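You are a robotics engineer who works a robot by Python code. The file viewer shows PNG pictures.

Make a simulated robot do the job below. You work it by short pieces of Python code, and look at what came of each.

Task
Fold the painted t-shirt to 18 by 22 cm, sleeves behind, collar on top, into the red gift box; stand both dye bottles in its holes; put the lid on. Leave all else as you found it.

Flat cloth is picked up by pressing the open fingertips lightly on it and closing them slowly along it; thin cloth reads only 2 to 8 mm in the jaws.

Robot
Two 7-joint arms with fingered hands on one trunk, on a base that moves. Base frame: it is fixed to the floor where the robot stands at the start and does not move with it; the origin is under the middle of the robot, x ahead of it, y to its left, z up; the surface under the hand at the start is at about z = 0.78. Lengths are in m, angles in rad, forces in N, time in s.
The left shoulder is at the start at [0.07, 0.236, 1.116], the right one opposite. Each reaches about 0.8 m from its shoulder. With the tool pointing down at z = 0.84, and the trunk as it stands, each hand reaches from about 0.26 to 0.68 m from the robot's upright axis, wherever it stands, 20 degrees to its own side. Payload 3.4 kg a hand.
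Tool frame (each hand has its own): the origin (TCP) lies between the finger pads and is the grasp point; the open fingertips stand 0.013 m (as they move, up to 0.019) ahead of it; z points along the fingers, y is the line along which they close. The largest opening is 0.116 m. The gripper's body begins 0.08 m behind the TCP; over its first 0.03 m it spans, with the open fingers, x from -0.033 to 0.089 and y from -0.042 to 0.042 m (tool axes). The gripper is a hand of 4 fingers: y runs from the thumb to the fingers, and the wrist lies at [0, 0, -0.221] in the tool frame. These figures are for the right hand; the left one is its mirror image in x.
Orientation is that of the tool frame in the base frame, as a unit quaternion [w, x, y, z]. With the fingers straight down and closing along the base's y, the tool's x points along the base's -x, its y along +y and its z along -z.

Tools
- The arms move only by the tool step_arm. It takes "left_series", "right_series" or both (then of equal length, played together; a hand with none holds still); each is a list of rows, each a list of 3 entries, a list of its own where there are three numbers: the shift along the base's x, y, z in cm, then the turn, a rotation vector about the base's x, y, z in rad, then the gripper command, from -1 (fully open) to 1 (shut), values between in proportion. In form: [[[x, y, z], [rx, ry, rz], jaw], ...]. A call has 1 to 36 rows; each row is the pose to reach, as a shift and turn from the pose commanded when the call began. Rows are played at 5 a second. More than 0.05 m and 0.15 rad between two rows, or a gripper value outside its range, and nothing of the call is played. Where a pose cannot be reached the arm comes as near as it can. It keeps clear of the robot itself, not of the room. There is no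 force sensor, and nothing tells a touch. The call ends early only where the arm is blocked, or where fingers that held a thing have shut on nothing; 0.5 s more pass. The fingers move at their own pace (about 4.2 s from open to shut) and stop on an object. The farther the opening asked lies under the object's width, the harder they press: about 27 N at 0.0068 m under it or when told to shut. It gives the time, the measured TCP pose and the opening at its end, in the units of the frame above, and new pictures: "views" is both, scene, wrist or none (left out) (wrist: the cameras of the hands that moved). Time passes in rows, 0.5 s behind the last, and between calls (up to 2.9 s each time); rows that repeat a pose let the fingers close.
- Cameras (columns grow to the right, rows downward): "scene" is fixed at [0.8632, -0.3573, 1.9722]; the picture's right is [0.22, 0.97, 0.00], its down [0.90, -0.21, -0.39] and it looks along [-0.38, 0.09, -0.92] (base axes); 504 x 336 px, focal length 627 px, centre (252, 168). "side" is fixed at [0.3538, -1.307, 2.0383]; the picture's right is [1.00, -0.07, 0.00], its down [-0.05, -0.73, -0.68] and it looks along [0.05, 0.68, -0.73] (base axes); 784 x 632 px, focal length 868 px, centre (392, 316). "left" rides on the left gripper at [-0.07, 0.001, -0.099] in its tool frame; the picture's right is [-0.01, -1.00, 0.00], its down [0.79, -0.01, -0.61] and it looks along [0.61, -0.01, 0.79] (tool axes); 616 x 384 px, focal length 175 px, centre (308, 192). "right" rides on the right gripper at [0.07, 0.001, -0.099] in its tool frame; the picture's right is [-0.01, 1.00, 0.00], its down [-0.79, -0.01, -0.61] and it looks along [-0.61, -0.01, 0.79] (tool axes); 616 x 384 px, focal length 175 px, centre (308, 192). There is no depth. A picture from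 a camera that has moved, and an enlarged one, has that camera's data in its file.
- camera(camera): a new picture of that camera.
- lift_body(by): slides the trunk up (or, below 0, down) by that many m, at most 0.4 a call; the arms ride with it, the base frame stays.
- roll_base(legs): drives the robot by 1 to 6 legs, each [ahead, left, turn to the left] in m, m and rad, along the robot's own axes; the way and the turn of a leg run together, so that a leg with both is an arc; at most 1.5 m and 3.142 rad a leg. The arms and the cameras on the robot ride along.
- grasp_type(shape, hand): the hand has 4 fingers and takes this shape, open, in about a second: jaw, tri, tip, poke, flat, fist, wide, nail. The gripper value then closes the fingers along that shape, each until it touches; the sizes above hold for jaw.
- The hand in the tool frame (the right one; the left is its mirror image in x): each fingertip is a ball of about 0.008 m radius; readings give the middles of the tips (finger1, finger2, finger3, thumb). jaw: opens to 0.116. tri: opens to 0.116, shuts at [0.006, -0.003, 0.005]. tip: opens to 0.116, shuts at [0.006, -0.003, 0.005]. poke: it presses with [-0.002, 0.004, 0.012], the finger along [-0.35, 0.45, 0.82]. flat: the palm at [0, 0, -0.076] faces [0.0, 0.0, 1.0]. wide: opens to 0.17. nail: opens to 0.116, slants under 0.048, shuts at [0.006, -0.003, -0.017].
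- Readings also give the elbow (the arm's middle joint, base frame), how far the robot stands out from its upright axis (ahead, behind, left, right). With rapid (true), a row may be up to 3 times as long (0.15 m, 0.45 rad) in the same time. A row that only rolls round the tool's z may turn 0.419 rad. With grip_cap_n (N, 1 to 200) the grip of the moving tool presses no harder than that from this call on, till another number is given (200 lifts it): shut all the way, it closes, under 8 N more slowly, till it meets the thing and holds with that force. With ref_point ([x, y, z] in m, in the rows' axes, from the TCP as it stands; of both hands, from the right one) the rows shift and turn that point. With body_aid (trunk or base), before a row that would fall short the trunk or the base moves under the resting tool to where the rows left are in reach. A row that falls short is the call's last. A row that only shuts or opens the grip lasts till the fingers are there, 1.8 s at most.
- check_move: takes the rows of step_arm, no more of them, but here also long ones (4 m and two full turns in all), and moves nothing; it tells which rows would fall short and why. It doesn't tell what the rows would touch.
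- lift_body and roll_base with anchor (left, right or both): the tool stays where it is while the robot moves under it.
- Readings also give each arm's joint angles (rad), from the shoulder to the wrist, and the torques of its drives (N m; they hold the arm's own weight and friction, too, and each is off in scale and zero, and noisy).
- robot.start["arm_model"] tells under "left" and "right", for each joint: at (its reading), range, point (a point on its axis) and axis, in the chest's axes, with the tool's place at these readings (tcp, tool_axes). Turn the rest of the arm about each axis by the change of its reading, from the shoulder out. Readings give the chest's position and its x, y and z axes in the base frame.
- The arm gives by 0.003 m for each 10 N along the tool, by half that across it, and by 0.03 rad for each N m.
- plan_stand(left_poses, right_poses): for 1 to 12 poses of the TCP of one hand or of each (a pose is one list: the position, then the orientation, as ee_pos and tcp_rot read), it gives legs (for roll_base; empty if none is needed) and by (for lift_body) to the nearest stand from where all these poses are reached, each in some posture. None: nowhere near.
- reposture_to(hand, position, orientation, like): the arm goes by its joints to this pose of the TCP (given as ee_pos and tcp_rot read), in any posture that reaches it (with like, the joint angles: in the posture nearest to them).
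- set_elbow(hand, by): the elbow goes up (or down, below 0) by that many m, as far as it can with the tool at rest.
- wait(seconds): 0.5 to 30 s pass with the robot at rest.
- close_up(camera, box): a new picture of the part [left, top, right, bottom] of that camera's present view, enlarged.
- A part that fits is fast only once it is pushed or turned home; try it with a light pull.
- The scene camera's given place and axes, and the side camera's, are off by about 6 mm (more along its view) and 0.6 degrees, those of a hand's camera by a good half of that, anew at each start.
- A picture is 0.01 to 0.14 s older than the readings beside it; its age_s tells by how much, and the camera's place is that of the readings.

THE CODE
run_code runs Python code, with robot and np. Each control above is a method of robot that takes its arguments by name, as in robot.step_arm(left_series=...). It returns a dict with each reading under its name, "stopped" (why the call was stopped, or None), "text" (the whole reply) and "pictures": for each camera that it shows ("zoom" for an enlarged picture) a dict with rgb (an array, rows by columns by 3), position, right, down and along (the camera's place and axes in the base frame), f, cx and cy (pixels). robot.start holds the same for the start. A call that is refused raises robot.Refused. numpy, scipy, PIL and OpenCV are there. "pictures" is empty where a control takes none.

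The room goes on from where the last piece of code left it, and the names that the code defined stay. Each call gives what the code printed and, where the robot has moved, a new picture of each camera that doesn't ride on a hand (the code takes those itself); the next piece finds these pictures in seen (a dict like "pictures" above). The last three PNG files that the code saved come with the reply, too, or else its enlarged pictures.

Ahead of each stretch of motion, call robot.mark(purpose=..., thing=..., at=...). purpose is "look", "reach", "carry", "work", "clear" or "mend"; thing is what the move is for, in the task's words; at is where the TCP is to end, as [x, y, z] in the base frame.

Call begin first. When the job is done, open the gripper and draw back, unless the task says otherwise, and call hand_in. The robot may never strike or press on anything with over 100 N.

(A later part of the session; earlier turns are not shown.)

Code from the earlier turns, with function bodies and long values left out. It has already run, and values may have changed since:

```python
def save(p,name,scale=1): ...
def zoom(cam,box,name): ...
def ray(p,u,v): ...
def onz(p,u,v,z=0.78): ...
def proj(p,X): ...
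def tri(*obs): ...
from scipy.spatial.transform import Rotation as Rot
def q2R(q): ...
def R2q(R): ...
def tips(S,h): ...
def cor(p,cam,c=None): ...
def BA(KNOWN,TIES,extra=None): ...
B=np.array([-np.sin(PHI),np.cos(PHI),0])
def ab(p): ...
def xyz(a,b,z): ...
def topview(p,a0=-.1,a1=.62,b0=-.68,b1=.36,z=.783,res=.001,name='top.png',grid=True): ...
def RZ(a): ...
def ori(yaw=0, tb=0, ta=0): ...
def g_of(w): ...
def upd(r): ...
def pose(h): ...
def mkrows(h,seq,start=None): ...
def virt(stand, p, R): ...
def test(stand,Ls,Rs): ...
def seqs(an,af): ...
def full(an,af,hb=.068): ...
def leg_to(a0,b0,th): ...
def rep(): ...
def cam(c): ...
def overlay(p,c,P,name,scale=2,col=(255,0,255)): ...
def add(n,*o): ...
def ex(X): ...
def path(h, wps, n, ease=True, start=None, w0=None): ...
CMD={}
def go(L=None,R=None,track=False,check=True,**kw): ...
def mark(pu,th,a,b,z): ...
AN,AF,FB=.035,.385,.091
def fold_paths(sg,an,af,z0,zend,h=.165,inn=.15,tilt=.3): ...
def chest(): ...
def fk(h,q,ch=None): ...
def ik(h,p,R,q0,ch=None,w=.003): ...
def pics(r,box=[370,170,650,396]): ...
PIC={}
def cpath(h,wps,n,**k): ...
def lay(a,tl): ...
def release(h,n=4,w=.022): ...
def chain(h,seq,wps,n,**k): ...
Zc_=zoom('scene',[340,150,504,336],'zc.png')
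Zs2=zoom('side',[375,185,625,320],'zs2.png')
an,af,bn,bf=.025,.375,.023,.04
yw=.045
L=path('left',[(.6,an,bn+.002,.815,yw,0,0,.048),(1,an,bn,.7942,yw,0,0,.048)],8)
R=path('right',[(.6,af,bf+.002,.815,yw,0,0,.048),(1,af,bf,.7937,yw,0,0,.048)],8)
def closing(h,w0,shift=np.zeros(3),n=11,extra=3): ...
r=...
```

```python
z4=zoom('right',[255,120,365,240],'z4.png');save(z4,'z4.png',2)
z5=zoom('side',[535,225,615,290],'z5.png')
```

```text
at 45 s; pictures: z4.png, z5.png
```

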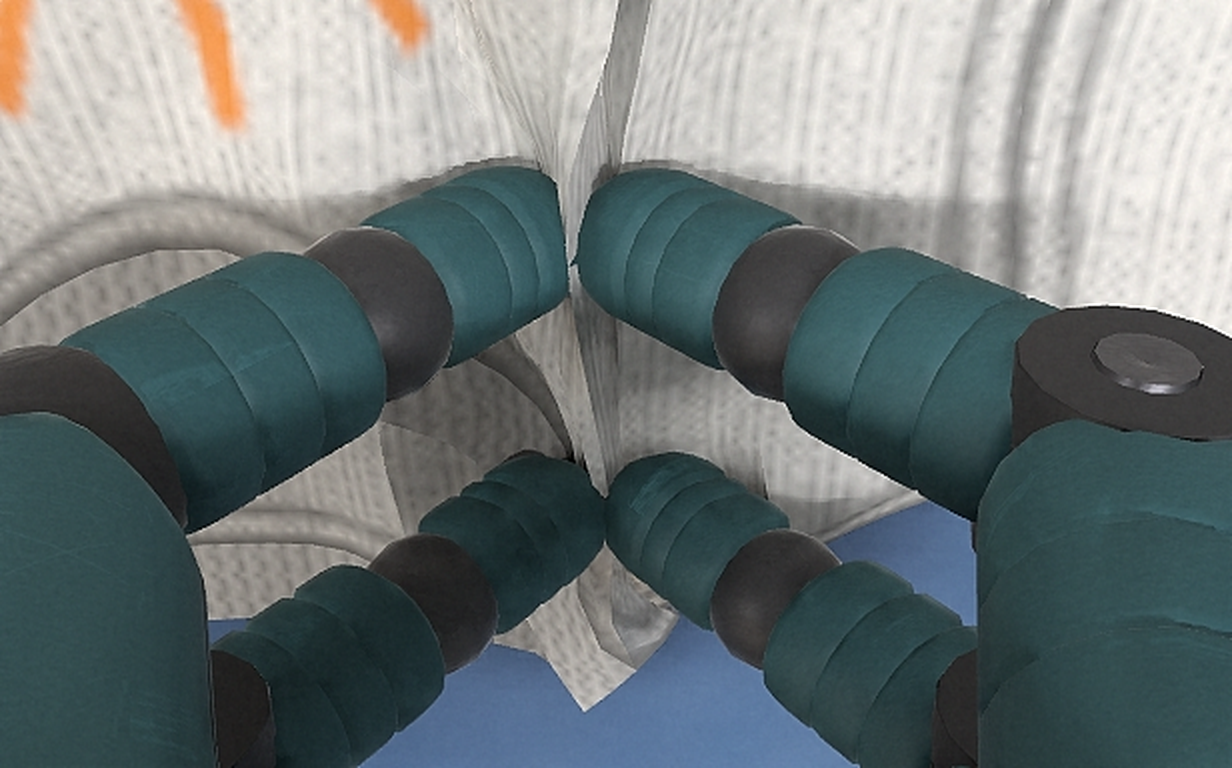

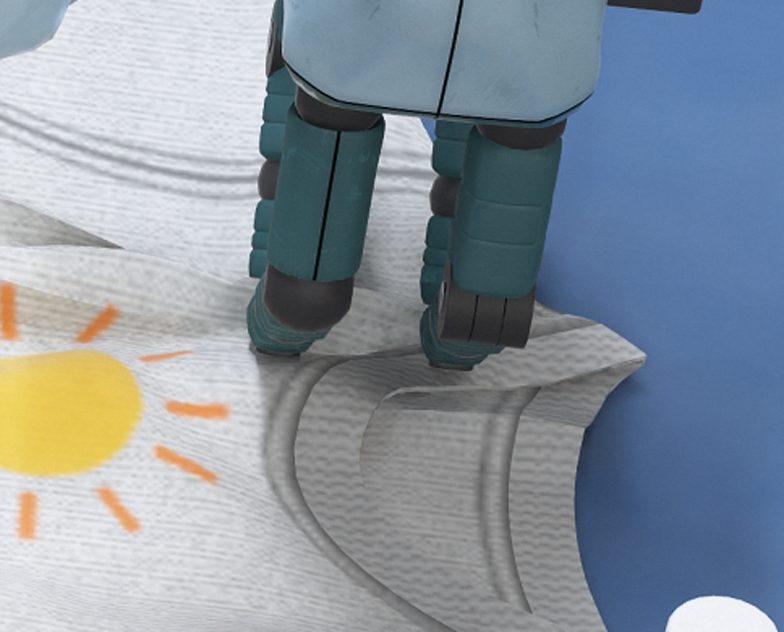

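```python
mark('work','painted t-shirt',af,-.12,.94)
L=cpath('left',[(1,an-.001,-.016,.83,yw,-.05,0,0)],4)
R=cpath('right',[(1,af,.0,.83,yw,-.05,0,0)],4)
r=go(L,R,track=True,views='wrist');rep();pics(r)
z4=zoom('right',[255,120,365,240],'z4.png');save(z4,'z4.png',1.5)
```

```text
left ab [ 0.0235 -0.0164  0.8296] w 0.015 z-axis [ 0.003 -0.048 -0.999] x-axis [-0.999 -0.042 -0.001] 
  tips [[-0.0192, 0.0056, 0.0007], [0.0187, 0.0082, 0.0021], [0.0193, -0.008, 0.0018], [-0.019, -0.0093, 0.0016]] 
  q [1.559, 0.058, -1.772, 2.032, -1.681, 1.351, 0.044] tau [9.42, 0.43, 6.14, 0.91, 0.06, 0.04, 0.01]
right ab [ 0.3754 -0.0013  0.8299] w 0.0138 z-axis [ 0.002 -0.048 -0.999] x-axis [-0.999 -0.046  0.001] 
  tips [[0.0196, 0.0047, -0.0003], [-0.0195, 0.0074, 0.0018], [-0.0192, -0.0068, 0.0017], [0.0194, -0.0082, 0.0019]] 
  q [1.438, 0.517, -1.555, 1.152, -1.684, 1.518, 2.58] tau [11.91, 0.02, 7.85, -0.05, -0.2, 0.1, -0.06]
base [-0.237 -0.056  0.   ] 23.92819508284336 chest z 1.1161 stopped None t 46.7
at 47 s; pictures: scene, side, r.png, zs.png, z4.png
```

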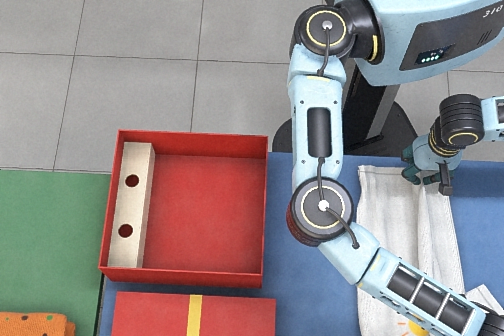

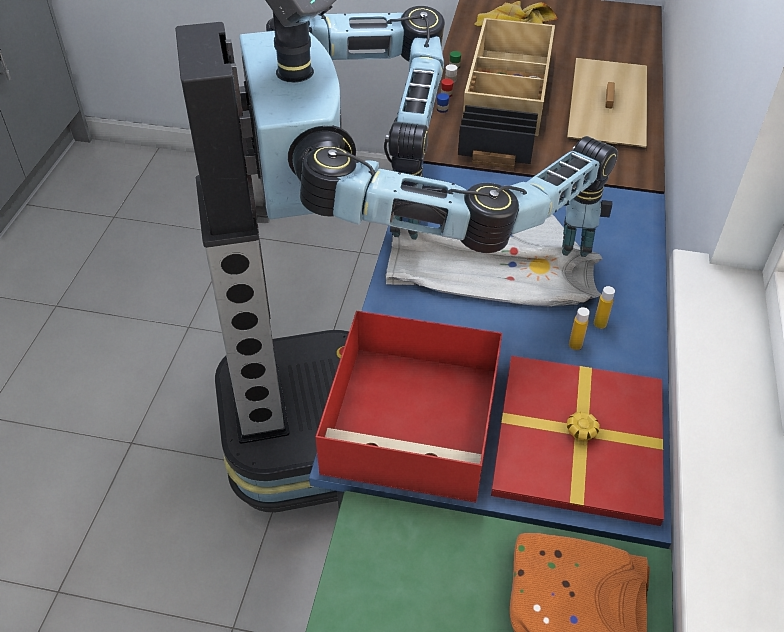

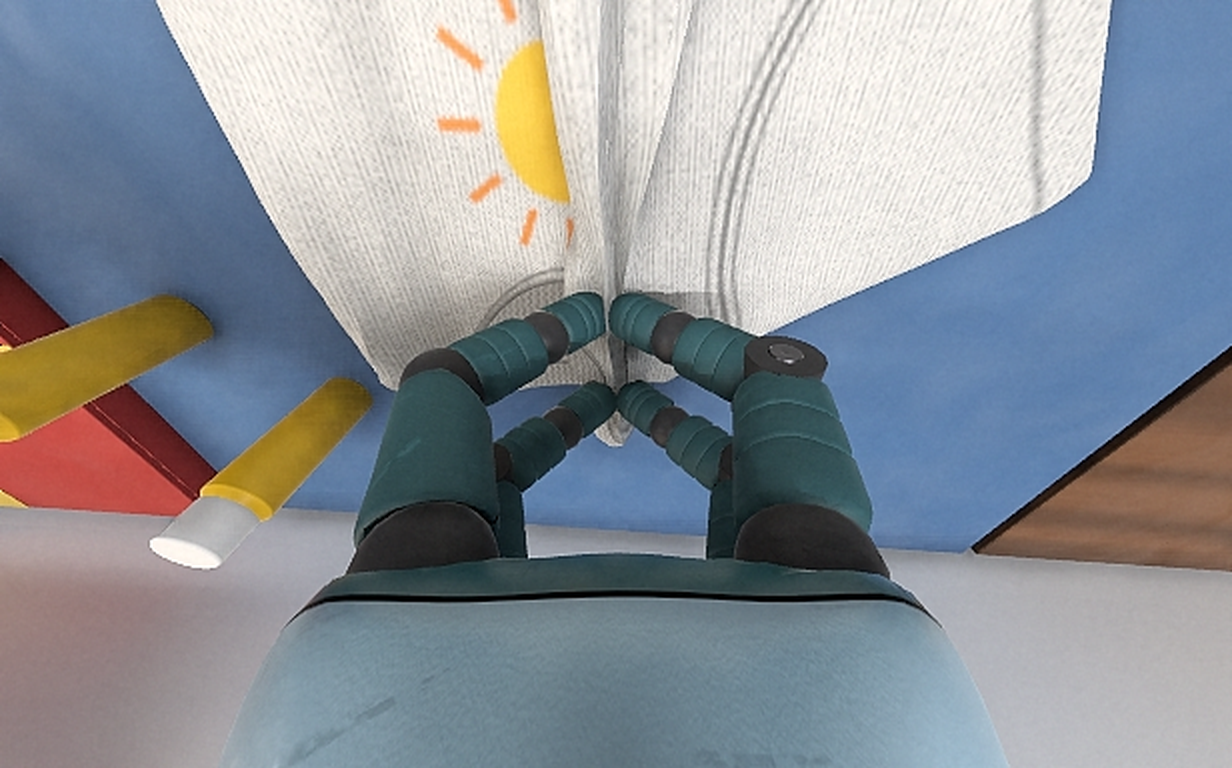

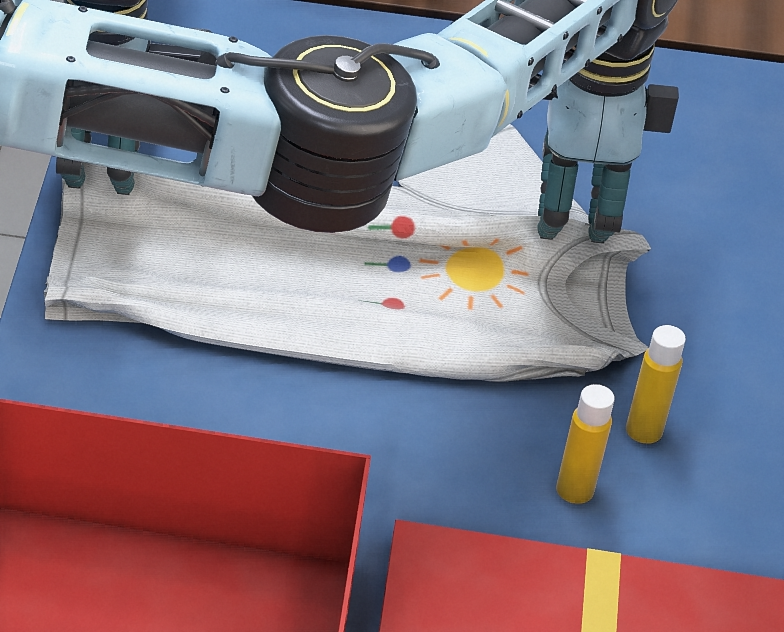

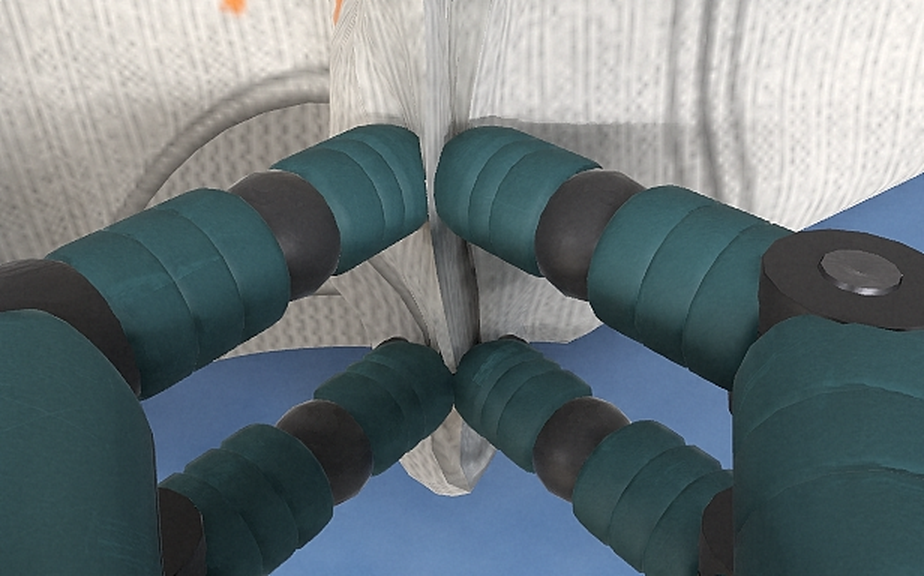

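```python
L=cpath('left',[(.5,an-.003,-.07,.892,.04,-.25,0,0),(1,an-.006,-.128,.942,.035,-.45,0,0)],10)
R=cpath('right',[(.5,af-.002,-.055,.892,.04,-.25,0,0),(1,af-.005,-.112,.942,.035,-.45,0,0)],10)
r=go(L,R,track=True,views='wrist');rep();pics(r)
```

```text
left ab [ 0.019  -0.1284  0.9421] w 0.0139 z-axis [ 0.004 -0.435 -0.9  ] x-axis [-1.   -0.03  0.01] 
  tips [[-0.0192, 0.0056, 0.0007], [0.0187, 0.0082, 0.0021], [0.0191, -0.009, 0.0023], [-0.019, -0.0093, 0.0016]] 
  q [1.543, -0.023, -1.473, 2.004, -1.58, 1.222, 0.072] tau [8.89, 0.63, 6.62, 0.66, 0.05, -0.31, 0.01]
right ab [ 0.3703 -0.1131  0.9421] w 0.0138 z-axis [ 0.001 -0.436 -0.9  ] x-axis [-0.999 -0.033  0.015] 
  tips [[0.0196, 0.0047, -0.0003], [-0.0188, 0.0072, 0.0023], [-0.0192, -0.0068, 0.0017], [0.0194, -0.0086, 0.0019]] 
  q [1.772, 0.618, -1.801, 1.292, -1.611, 1.899, 2.571] tau [10.81, -0.75, 7.98, -0.87, -0.4, 0.37, -0.05]
base [-0.237 -0.056  0.   ] 23.92819508284336 chest z 1.116 stopped None t 49.6
at 50 s; pictures: scene, side, l.png, r.png, zs.png
```

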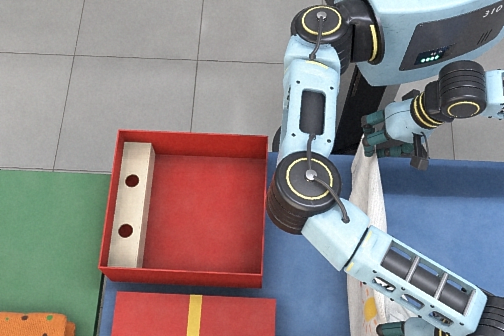

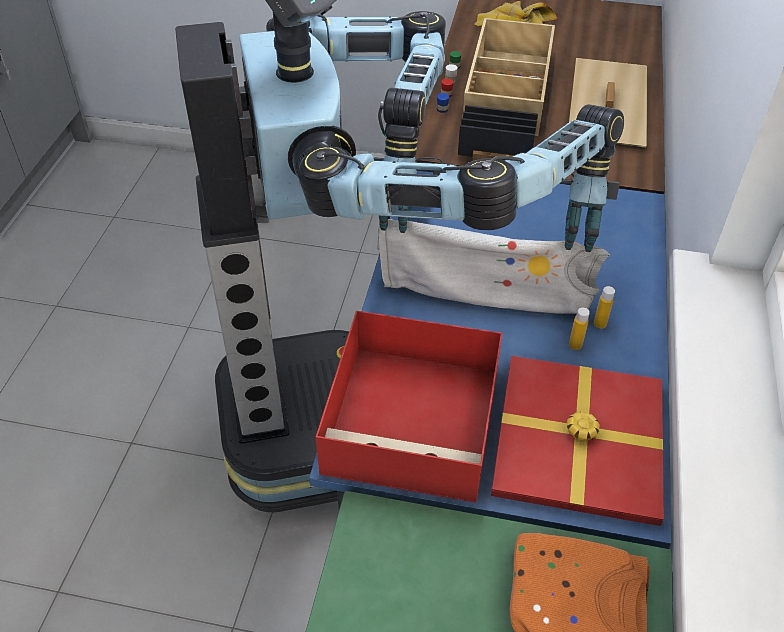

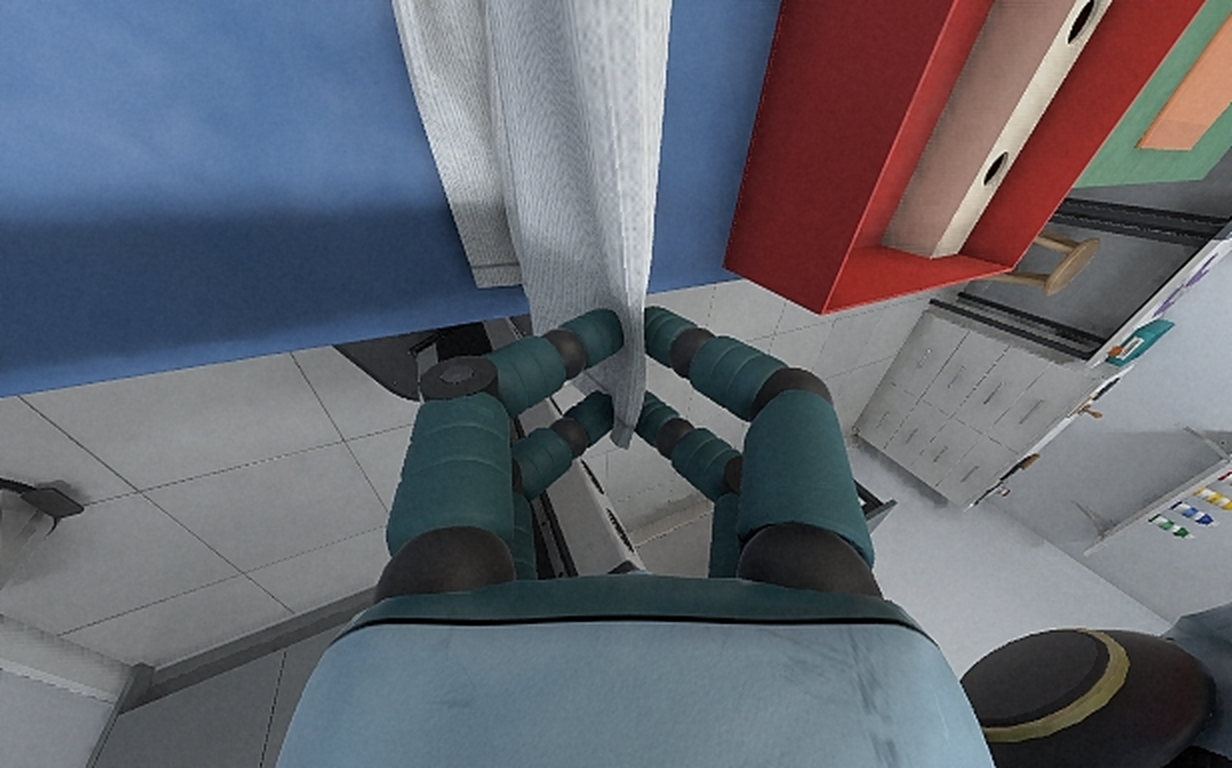

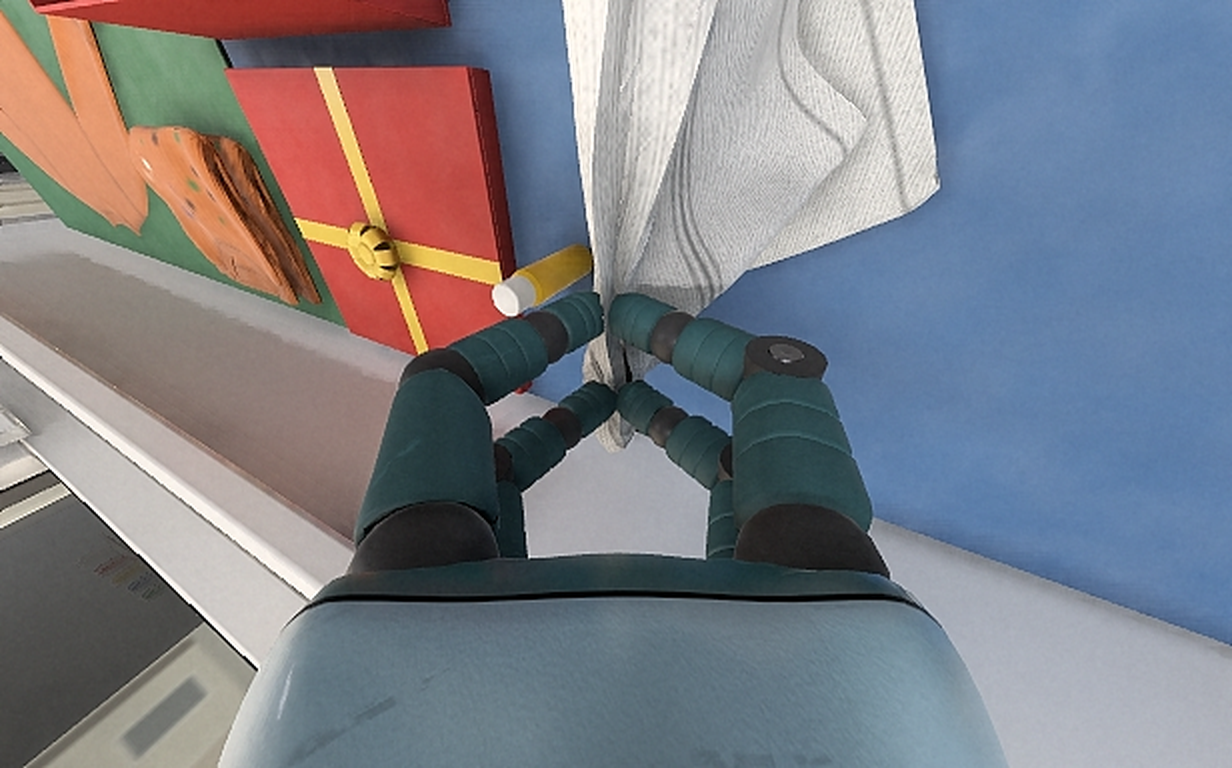

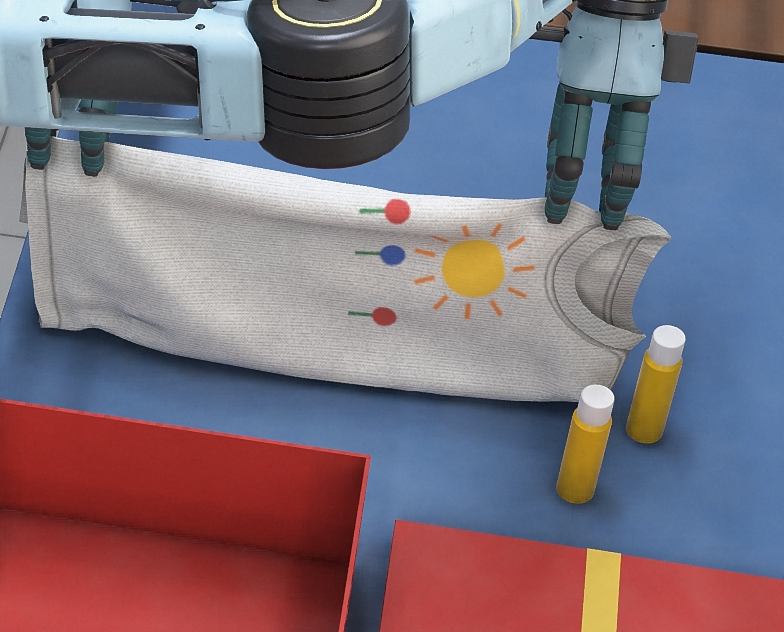

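```python
cr=cor(PIC['right'],'right');cl=cor(PIC['left'],'left');cs=cor(PIC['zs'],'side')
print('R sleeve tip',ab(onz(cr,940/2,187/2,.784)),'L tip',ab(onz(cr,866/2,122/2,.79)),'L touchdown',ab(onz(cr,790/2,60/2,.79)),ab(onz(cr,750/2,268/2,.785)))
print('hem under',ab(onz(cl,476/2,287/2,.784)),ab(onz(cl,392/2,0,.784)))
for u,v in[(42,328),(100,329),(200,364),(350,386),(500,400),(580,402)]: print(ab(onz(cs,u,v,.79)),ab(onz(cs,u,v,.80)))
z1=zoom('scene',[320,120,440,336],'z1.png');save(z1,'z1.png',2.5)
z2=zoom('right',[270,0,490,170],'z2.png');save(z2,'z2.png',1.6)
z3=zoom('left',[180,0,350,220],'z3.png');save(z3,'z3.png',1.6)
```

```text
R sleeve tip [ 0.3228 -0.0097  0.784 ] L tip [ 0.2981 -0.053   0.79  ] L touchdown [ 0.2753 -0.095   0.79  ] [ 0.3774 -0.0884  0.785 ]
hem under [-0.0005 -0.0972  0.784 ] [ 0.1323 -0.0882  0.784 ]
[ 0.0052 -0.1511  0.79  ] [ 0.0072 -0.1609  0.8   ]
[ 0.0466 -0.1437  0.79  ] [ 0.0483 -0.1536  0.8   ]
[ 0.1233 -0.1641  0.79  ] [ 0.1244 -0.1738  0.8   ]
[ 0.2311 -0.1643  0.79  ] [ 0.2313 -0.174   0.8   ]
[ 0.3366 -0.1567  0.79  ] [ 0.3359 -0.1664  0.8   ]
[ 0.3921 -0.1474  0.79  ] [ 0.391  -0.1572  0.8   ]
at 50 s; pictures: z1.png, z2.png, z3.png
```

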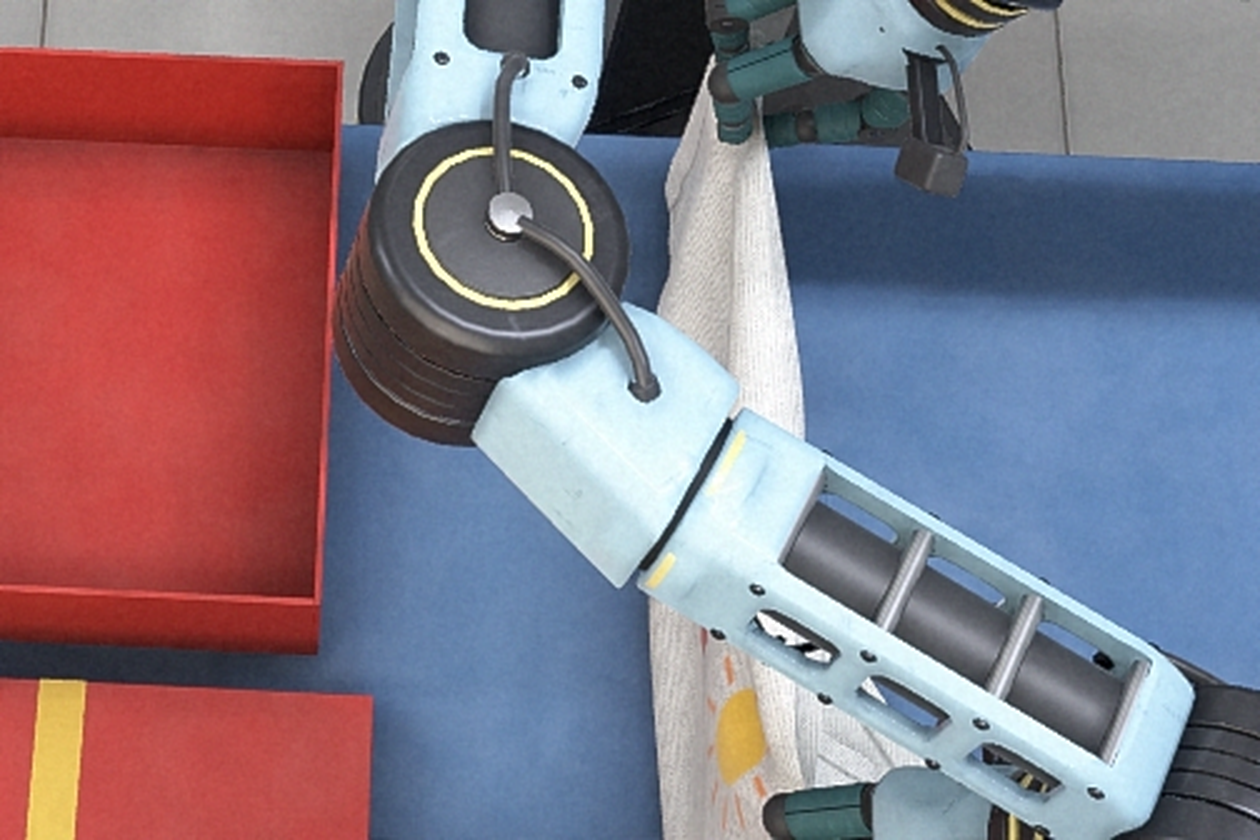

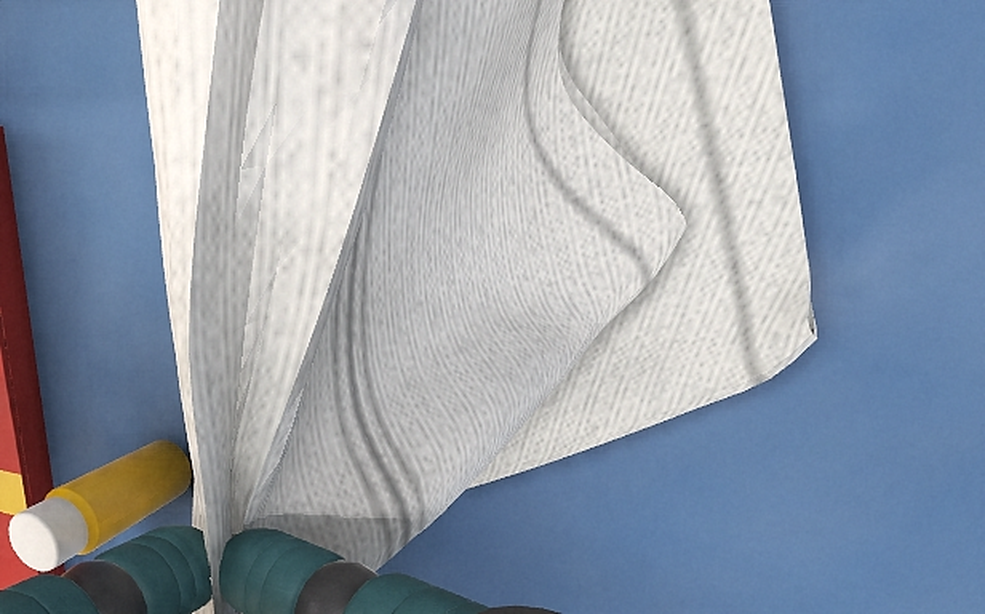

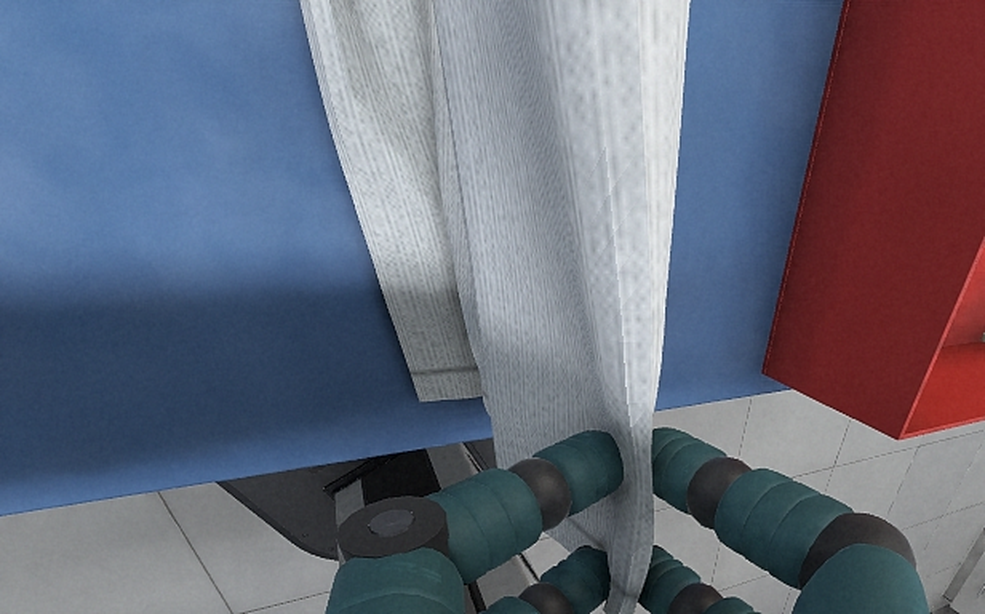

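```python
mark('work','painted t-shirt',af,.012,.81)
L=cpath('left',[(.35,an-.004,-.075,.905,.035,-.45,0,0),(.7,an-.002,-.026,.852,.02,-.5,0,0),(1,an,.008,.808,.01,-.55,0,0)],14)
R=cpath('right',[(.35,af-.003,-.065,.905,.035,-.43,0,0),(.7,af-.001,-.02,.852,.02,-.4,0,0),(1,af+.001,.012,.81,.01,-.36,0,0)],14)
r=go(L,R,track=True,views='wrist');rep();pics(r)
```

```text
left ab [0.0251 0.0077 0.8084] w 0.0139 z-axis [ 0.002 -0.522 -0.853] x-axis [-1.    -0.01   0.003] 
  tips [[-0.0192, 0.0056, 0.0007], [0.0187, 0.0082, 0.0021], [0.0191, -0.009, 0.0023], [-0.019, -0.0093, 0.0016]] 
  q [1.285, 0.56, -1.731, 2.18, -1.749, 0.942, -0.391] tau [9.67, -0.31, 5.92, 2.89, 0.16, -0.27, 0.04]
right ab [0.3766 0.0114 0.8105] w 0.0138 z-axis [ 0.002 -0.357 -0.934] x-axis [-1.    -0.013  0.003] 
  tips [[0.0196, 0.0047, -0.0003], [-0.0189, 0.008, 0.0022], [-0.0192, -0.0068, 0.0017], [0.0194, -0.0086, 0.0019]] 
  q [1.499, 0.117, -1.878, 0.658, -1.576, 1.618, 2.52] tau [12.4, 0.19, 4.96, -0.86, -0.36, 0.24, -0.05]
base [-0.237 -0.056  0.   ] 23.92819508284336 chest z 1.1163 stopped None t 54.2
at 55 s; pictures: scene, side, l.png, r.png, zs.png
```

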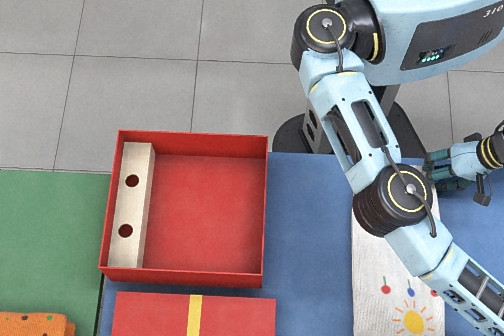

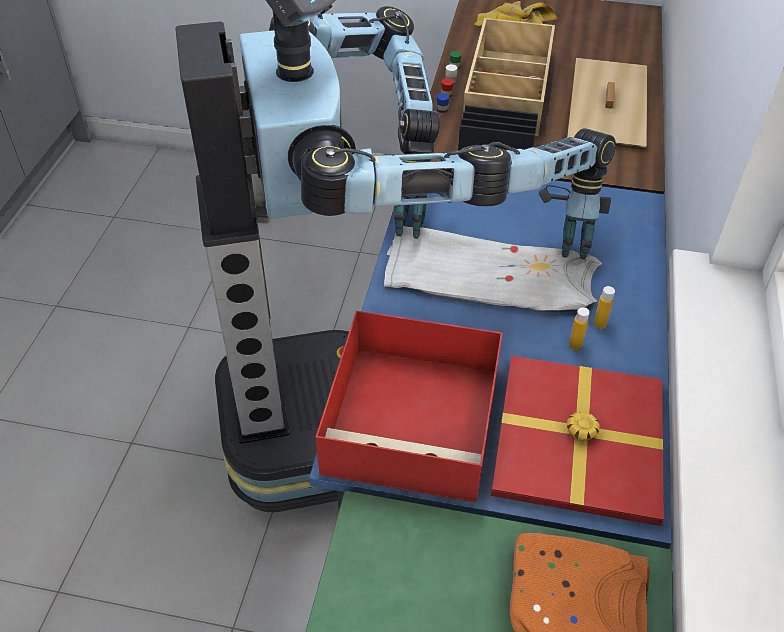

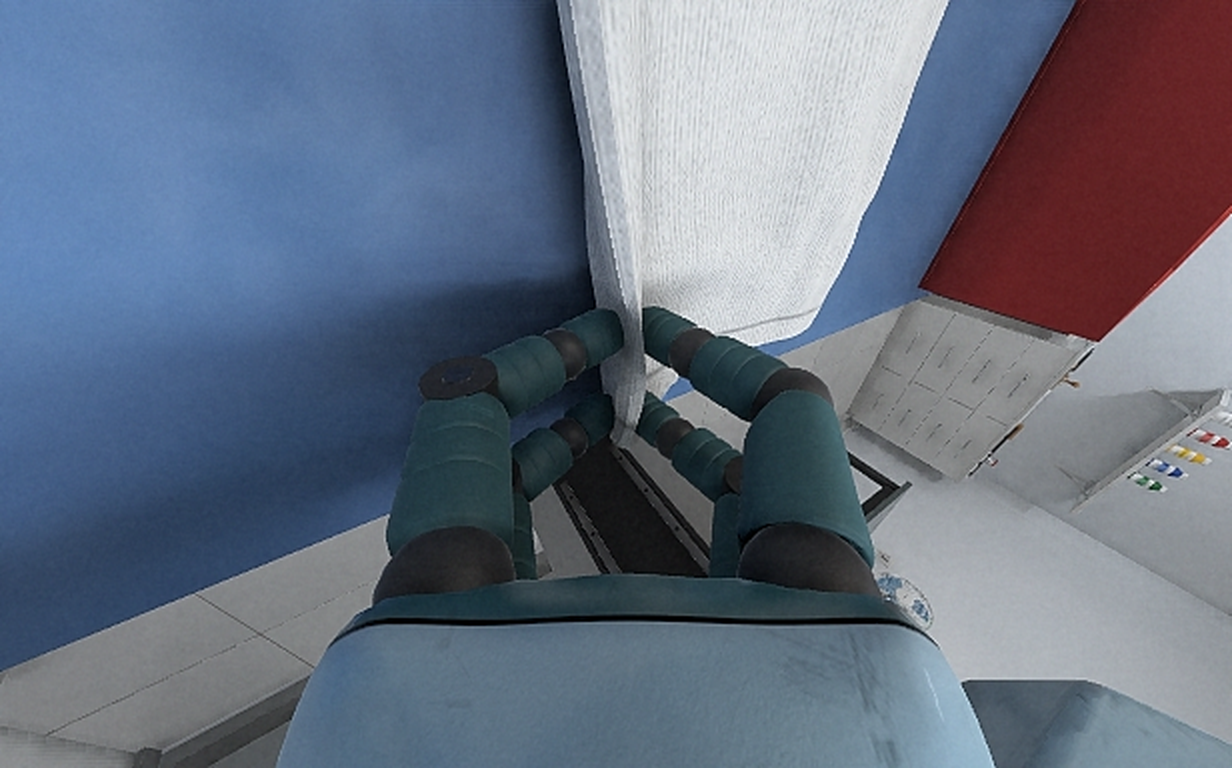

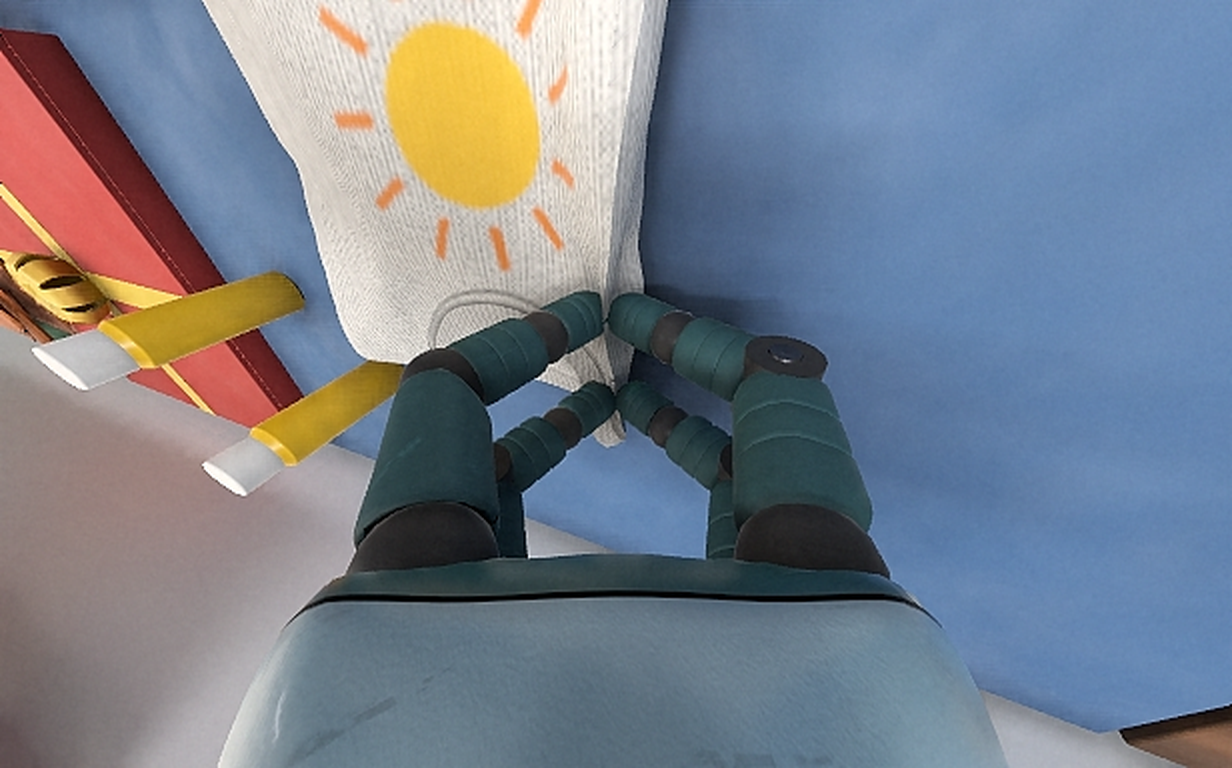

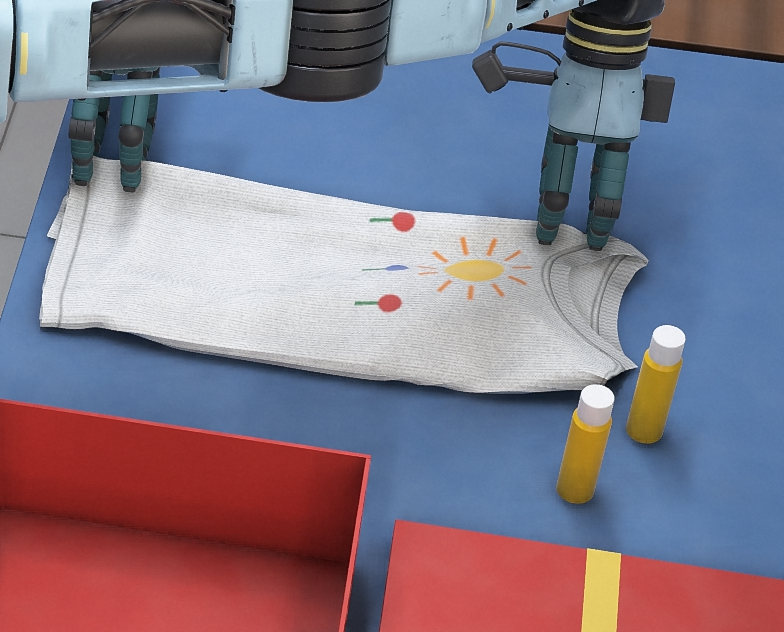

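```python
cr=cor(PIC['right'],'right');cl=cor(PIC['left'],'left');cs=cor(PIC['zs'],'side')
for z_ in(.785,.80):
  print(z_)
  print(' left edge',[ab(onz(cr,u/2,v/2,z_))[:2].round(3) for u,v in[(667,0),(645,170),(643,285)]],[ab(onz(cl,u/2,v/2,z_))[:2].round(3) for u,v in[(556,0),(583,160),(596,300)]])
  print(' right edge',[ab(onz(cs,u,v,z_))[:2].round(3) for u,v in[(40,326),(110,329),(200,353),(350,377),(480,392),(580,389)]])
print(ab(tri((cs,475,270),(cr,463/2,125/2))[0]))
Zc_=zoom('scene',[330,150,504,336],'zc.png')
topview(cor(Zc_,'scene'),-.05,.36,-.22,.1,z=.795,res=.0005,name='top.png');
```

```text
0.785
 left edge [array([0.283, 0.014]), array([0.319, 0.011]), array([0.356, 0.013])] [array([0.122, 0.013]), array([0.09 , 0.008]), array([0.046, 0.005])]
 right edge [array([ 0.002, -0.145]), array([ 0.053, -0.137]), array([ 0.121, -0.148]), array([ 0.23 , -0.151]), array([ 0.322, -0.147]), array([ 0.392, -0.13 ])]
0.8
 left edge [array([0.286, 0.019]), array([0.317, 0.016]), array([0.349, 0.017])] [array([0.119, 0.02 ]), array([0.092, 0.016]), array([0.054, 0.013])]
 right edge [array([ 0.005, -0.159]), array([ 0.055, -0.152]), array([ 0.123, -0.163]), array([ 0.23 , -0.165]), array([ 0.322, -0.162]), array([ 0.39 , -0.144])]
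[ 0.3082 -0.0401  0.8022]
at 55 s; pictures: zc.png, top.png
```

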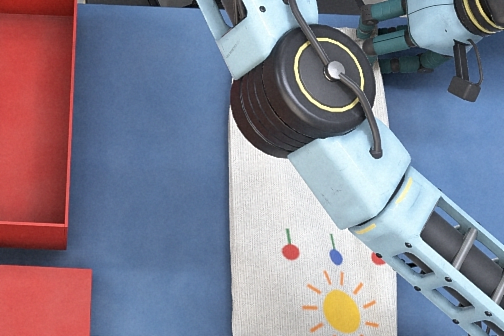

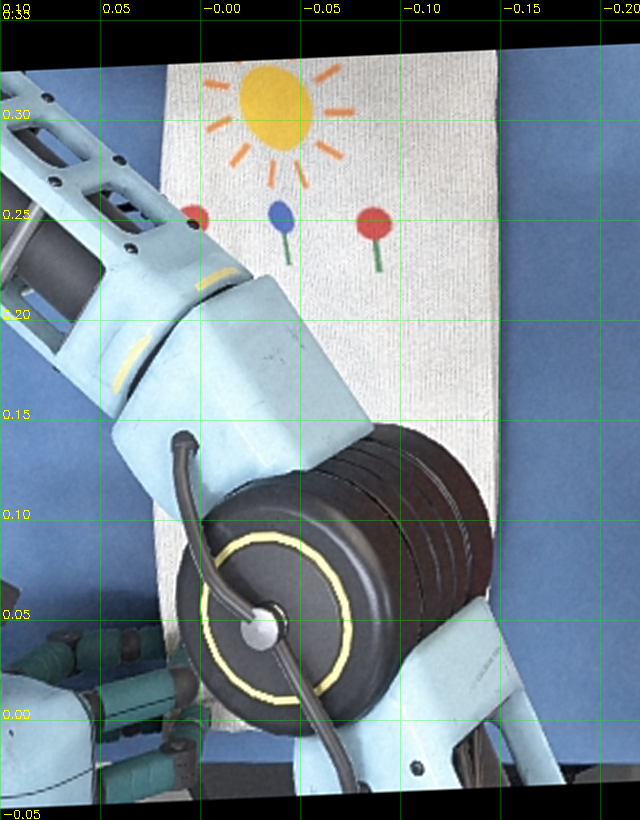

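```python
mark('reach','painted t-shirt',.208,-.125,.87)
hp=np.pi/2
L=chain('left',release('left'),[(.22,an,.03,.84,0.05,-.42,0,.036),(.55,.10,.04,.885,.7,-.15,0,.048),(1,.195,.015,.875,hp,0,0,.05)],18)
R=chain('right',release('right'),[(.22,af,.025,.845,0.05,-.27,0,.036),(.55,.315,-.05,.895,.7,-.08,0,.048),(1,.21,-.13,.875,hp,0,0,.05)],18)
r=go(L,R,track=True,views='wrist');rep();pics(r)
```

```text
Traceback (most recent call last):
  File "code33", line 5, in <module>
    r=go(L,R,track=True,views='wrist');rep();pics(r)
  File "code12", line 37, in go
    r=upd(robot.step_arm(**args,**kw))
          ~~~~~~~~~~~~~~^^^^^^^^^^^^^
Refused: row 12 steps farther than a row can; nothing moved
at 55 s; pictures: scene, side
```

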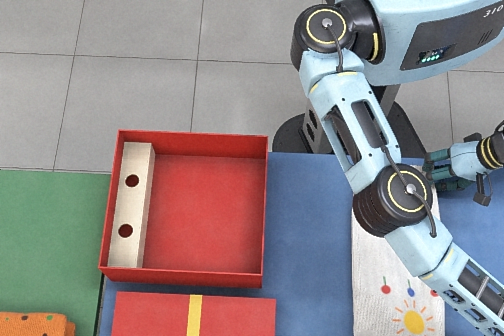

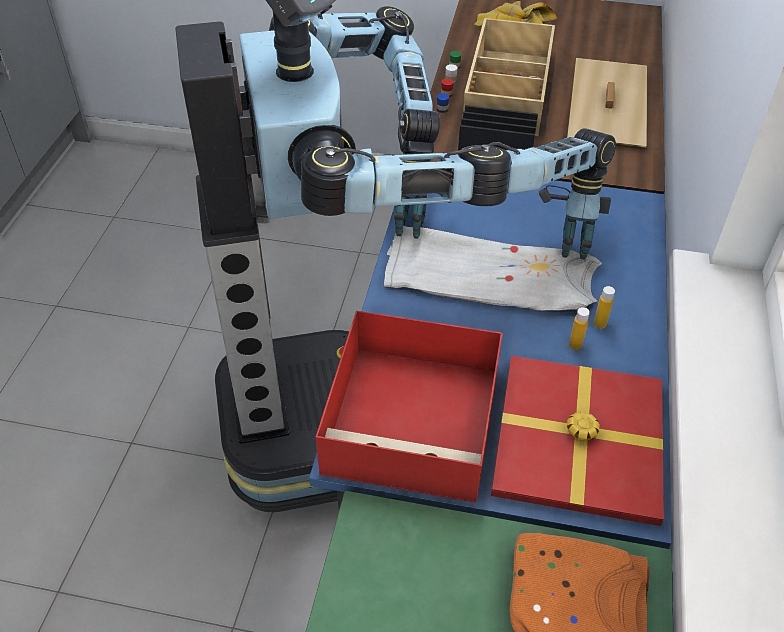

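```python
def maxstep(seq,start):
    P=[start[0]]+[s[0] for s in seq];Rr=[start[1]]+[s[1] for s in seq]
    return max(np.linalg.norm(P[i+1]-P[i]) for i in range(len(seq))),max(Rot.from_matrix(Rr[i+1]@Rr[i].T).magnitude() for i in range(len(seq)))
for n in range(18,32):
    L=chain('left',release('left'),[(.2,an,.03,.84,0.05,-.42,0,.036),(.55,.10,.04,.885,.7,-.15,0,.048),(1,.195,.015,.875,hp,0,0,.05)],n)
    R=chain('right',release('right'),[(.2,af,.025,.845,0.05,-.27,0,.036),(.55,.315,-.05,.895,.7,-.08,0,.048),(1,.21,-.13,.875,hp,0,0,.05)],n)
    if max(maxstep(L,CMD['left'])[1],maxstep(R,CMD['right'])[1])<.146: break
print(n)
r=go(L,R,track=True,views='wrist');rep();pics(r)
```

```text
22
left ab [0.1953 0.0144 0.8755] w 0.0499 z-axis [ 0.004  0.005 -1.   ] x-axis [-0.006 -1.    -0.005] 
  tips [[-0.019, 0.0332, 0.0039], [0.0191, 0.033, 0.0035], [0.0178, -0.0329, 0.0049], [-0.019, -0.0328, 0.0049]] 
  q [1.599, -0.094, -1.66, 1.319, -1.529, 1.491, 0.99] tau [12.48, 1.07, 6.27, 0.42, 0.04, 0.18, 0.06]
right ab [ 0.21   -0.1314  0.8754] w 0.0486 z-axis [-0.     0.003 -1.   ] x-axis [-0.001 -1.    -0.003] 
  tips [[0.0185, 0.0321, 0.0054], [-0.0198, 0.0327, 0.0049], [-0.0195, -0.0324, 0.005], [0.0193, -0.0329, 0.0052]] 
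  q [1.658, 1.26, -1.728, 2.246, -1.599, 1.492, 1.403] tau [6.39, -0.89, 7.7, -0.13, -0.25, -0.13, 0.0]
base [-0.237 -0.056  0.   ] 23.92819508284336 chest z 1.1164 stopped None t 62.2
at 62 s; pictures: scene, side, l.png, r.png, zs.png
```

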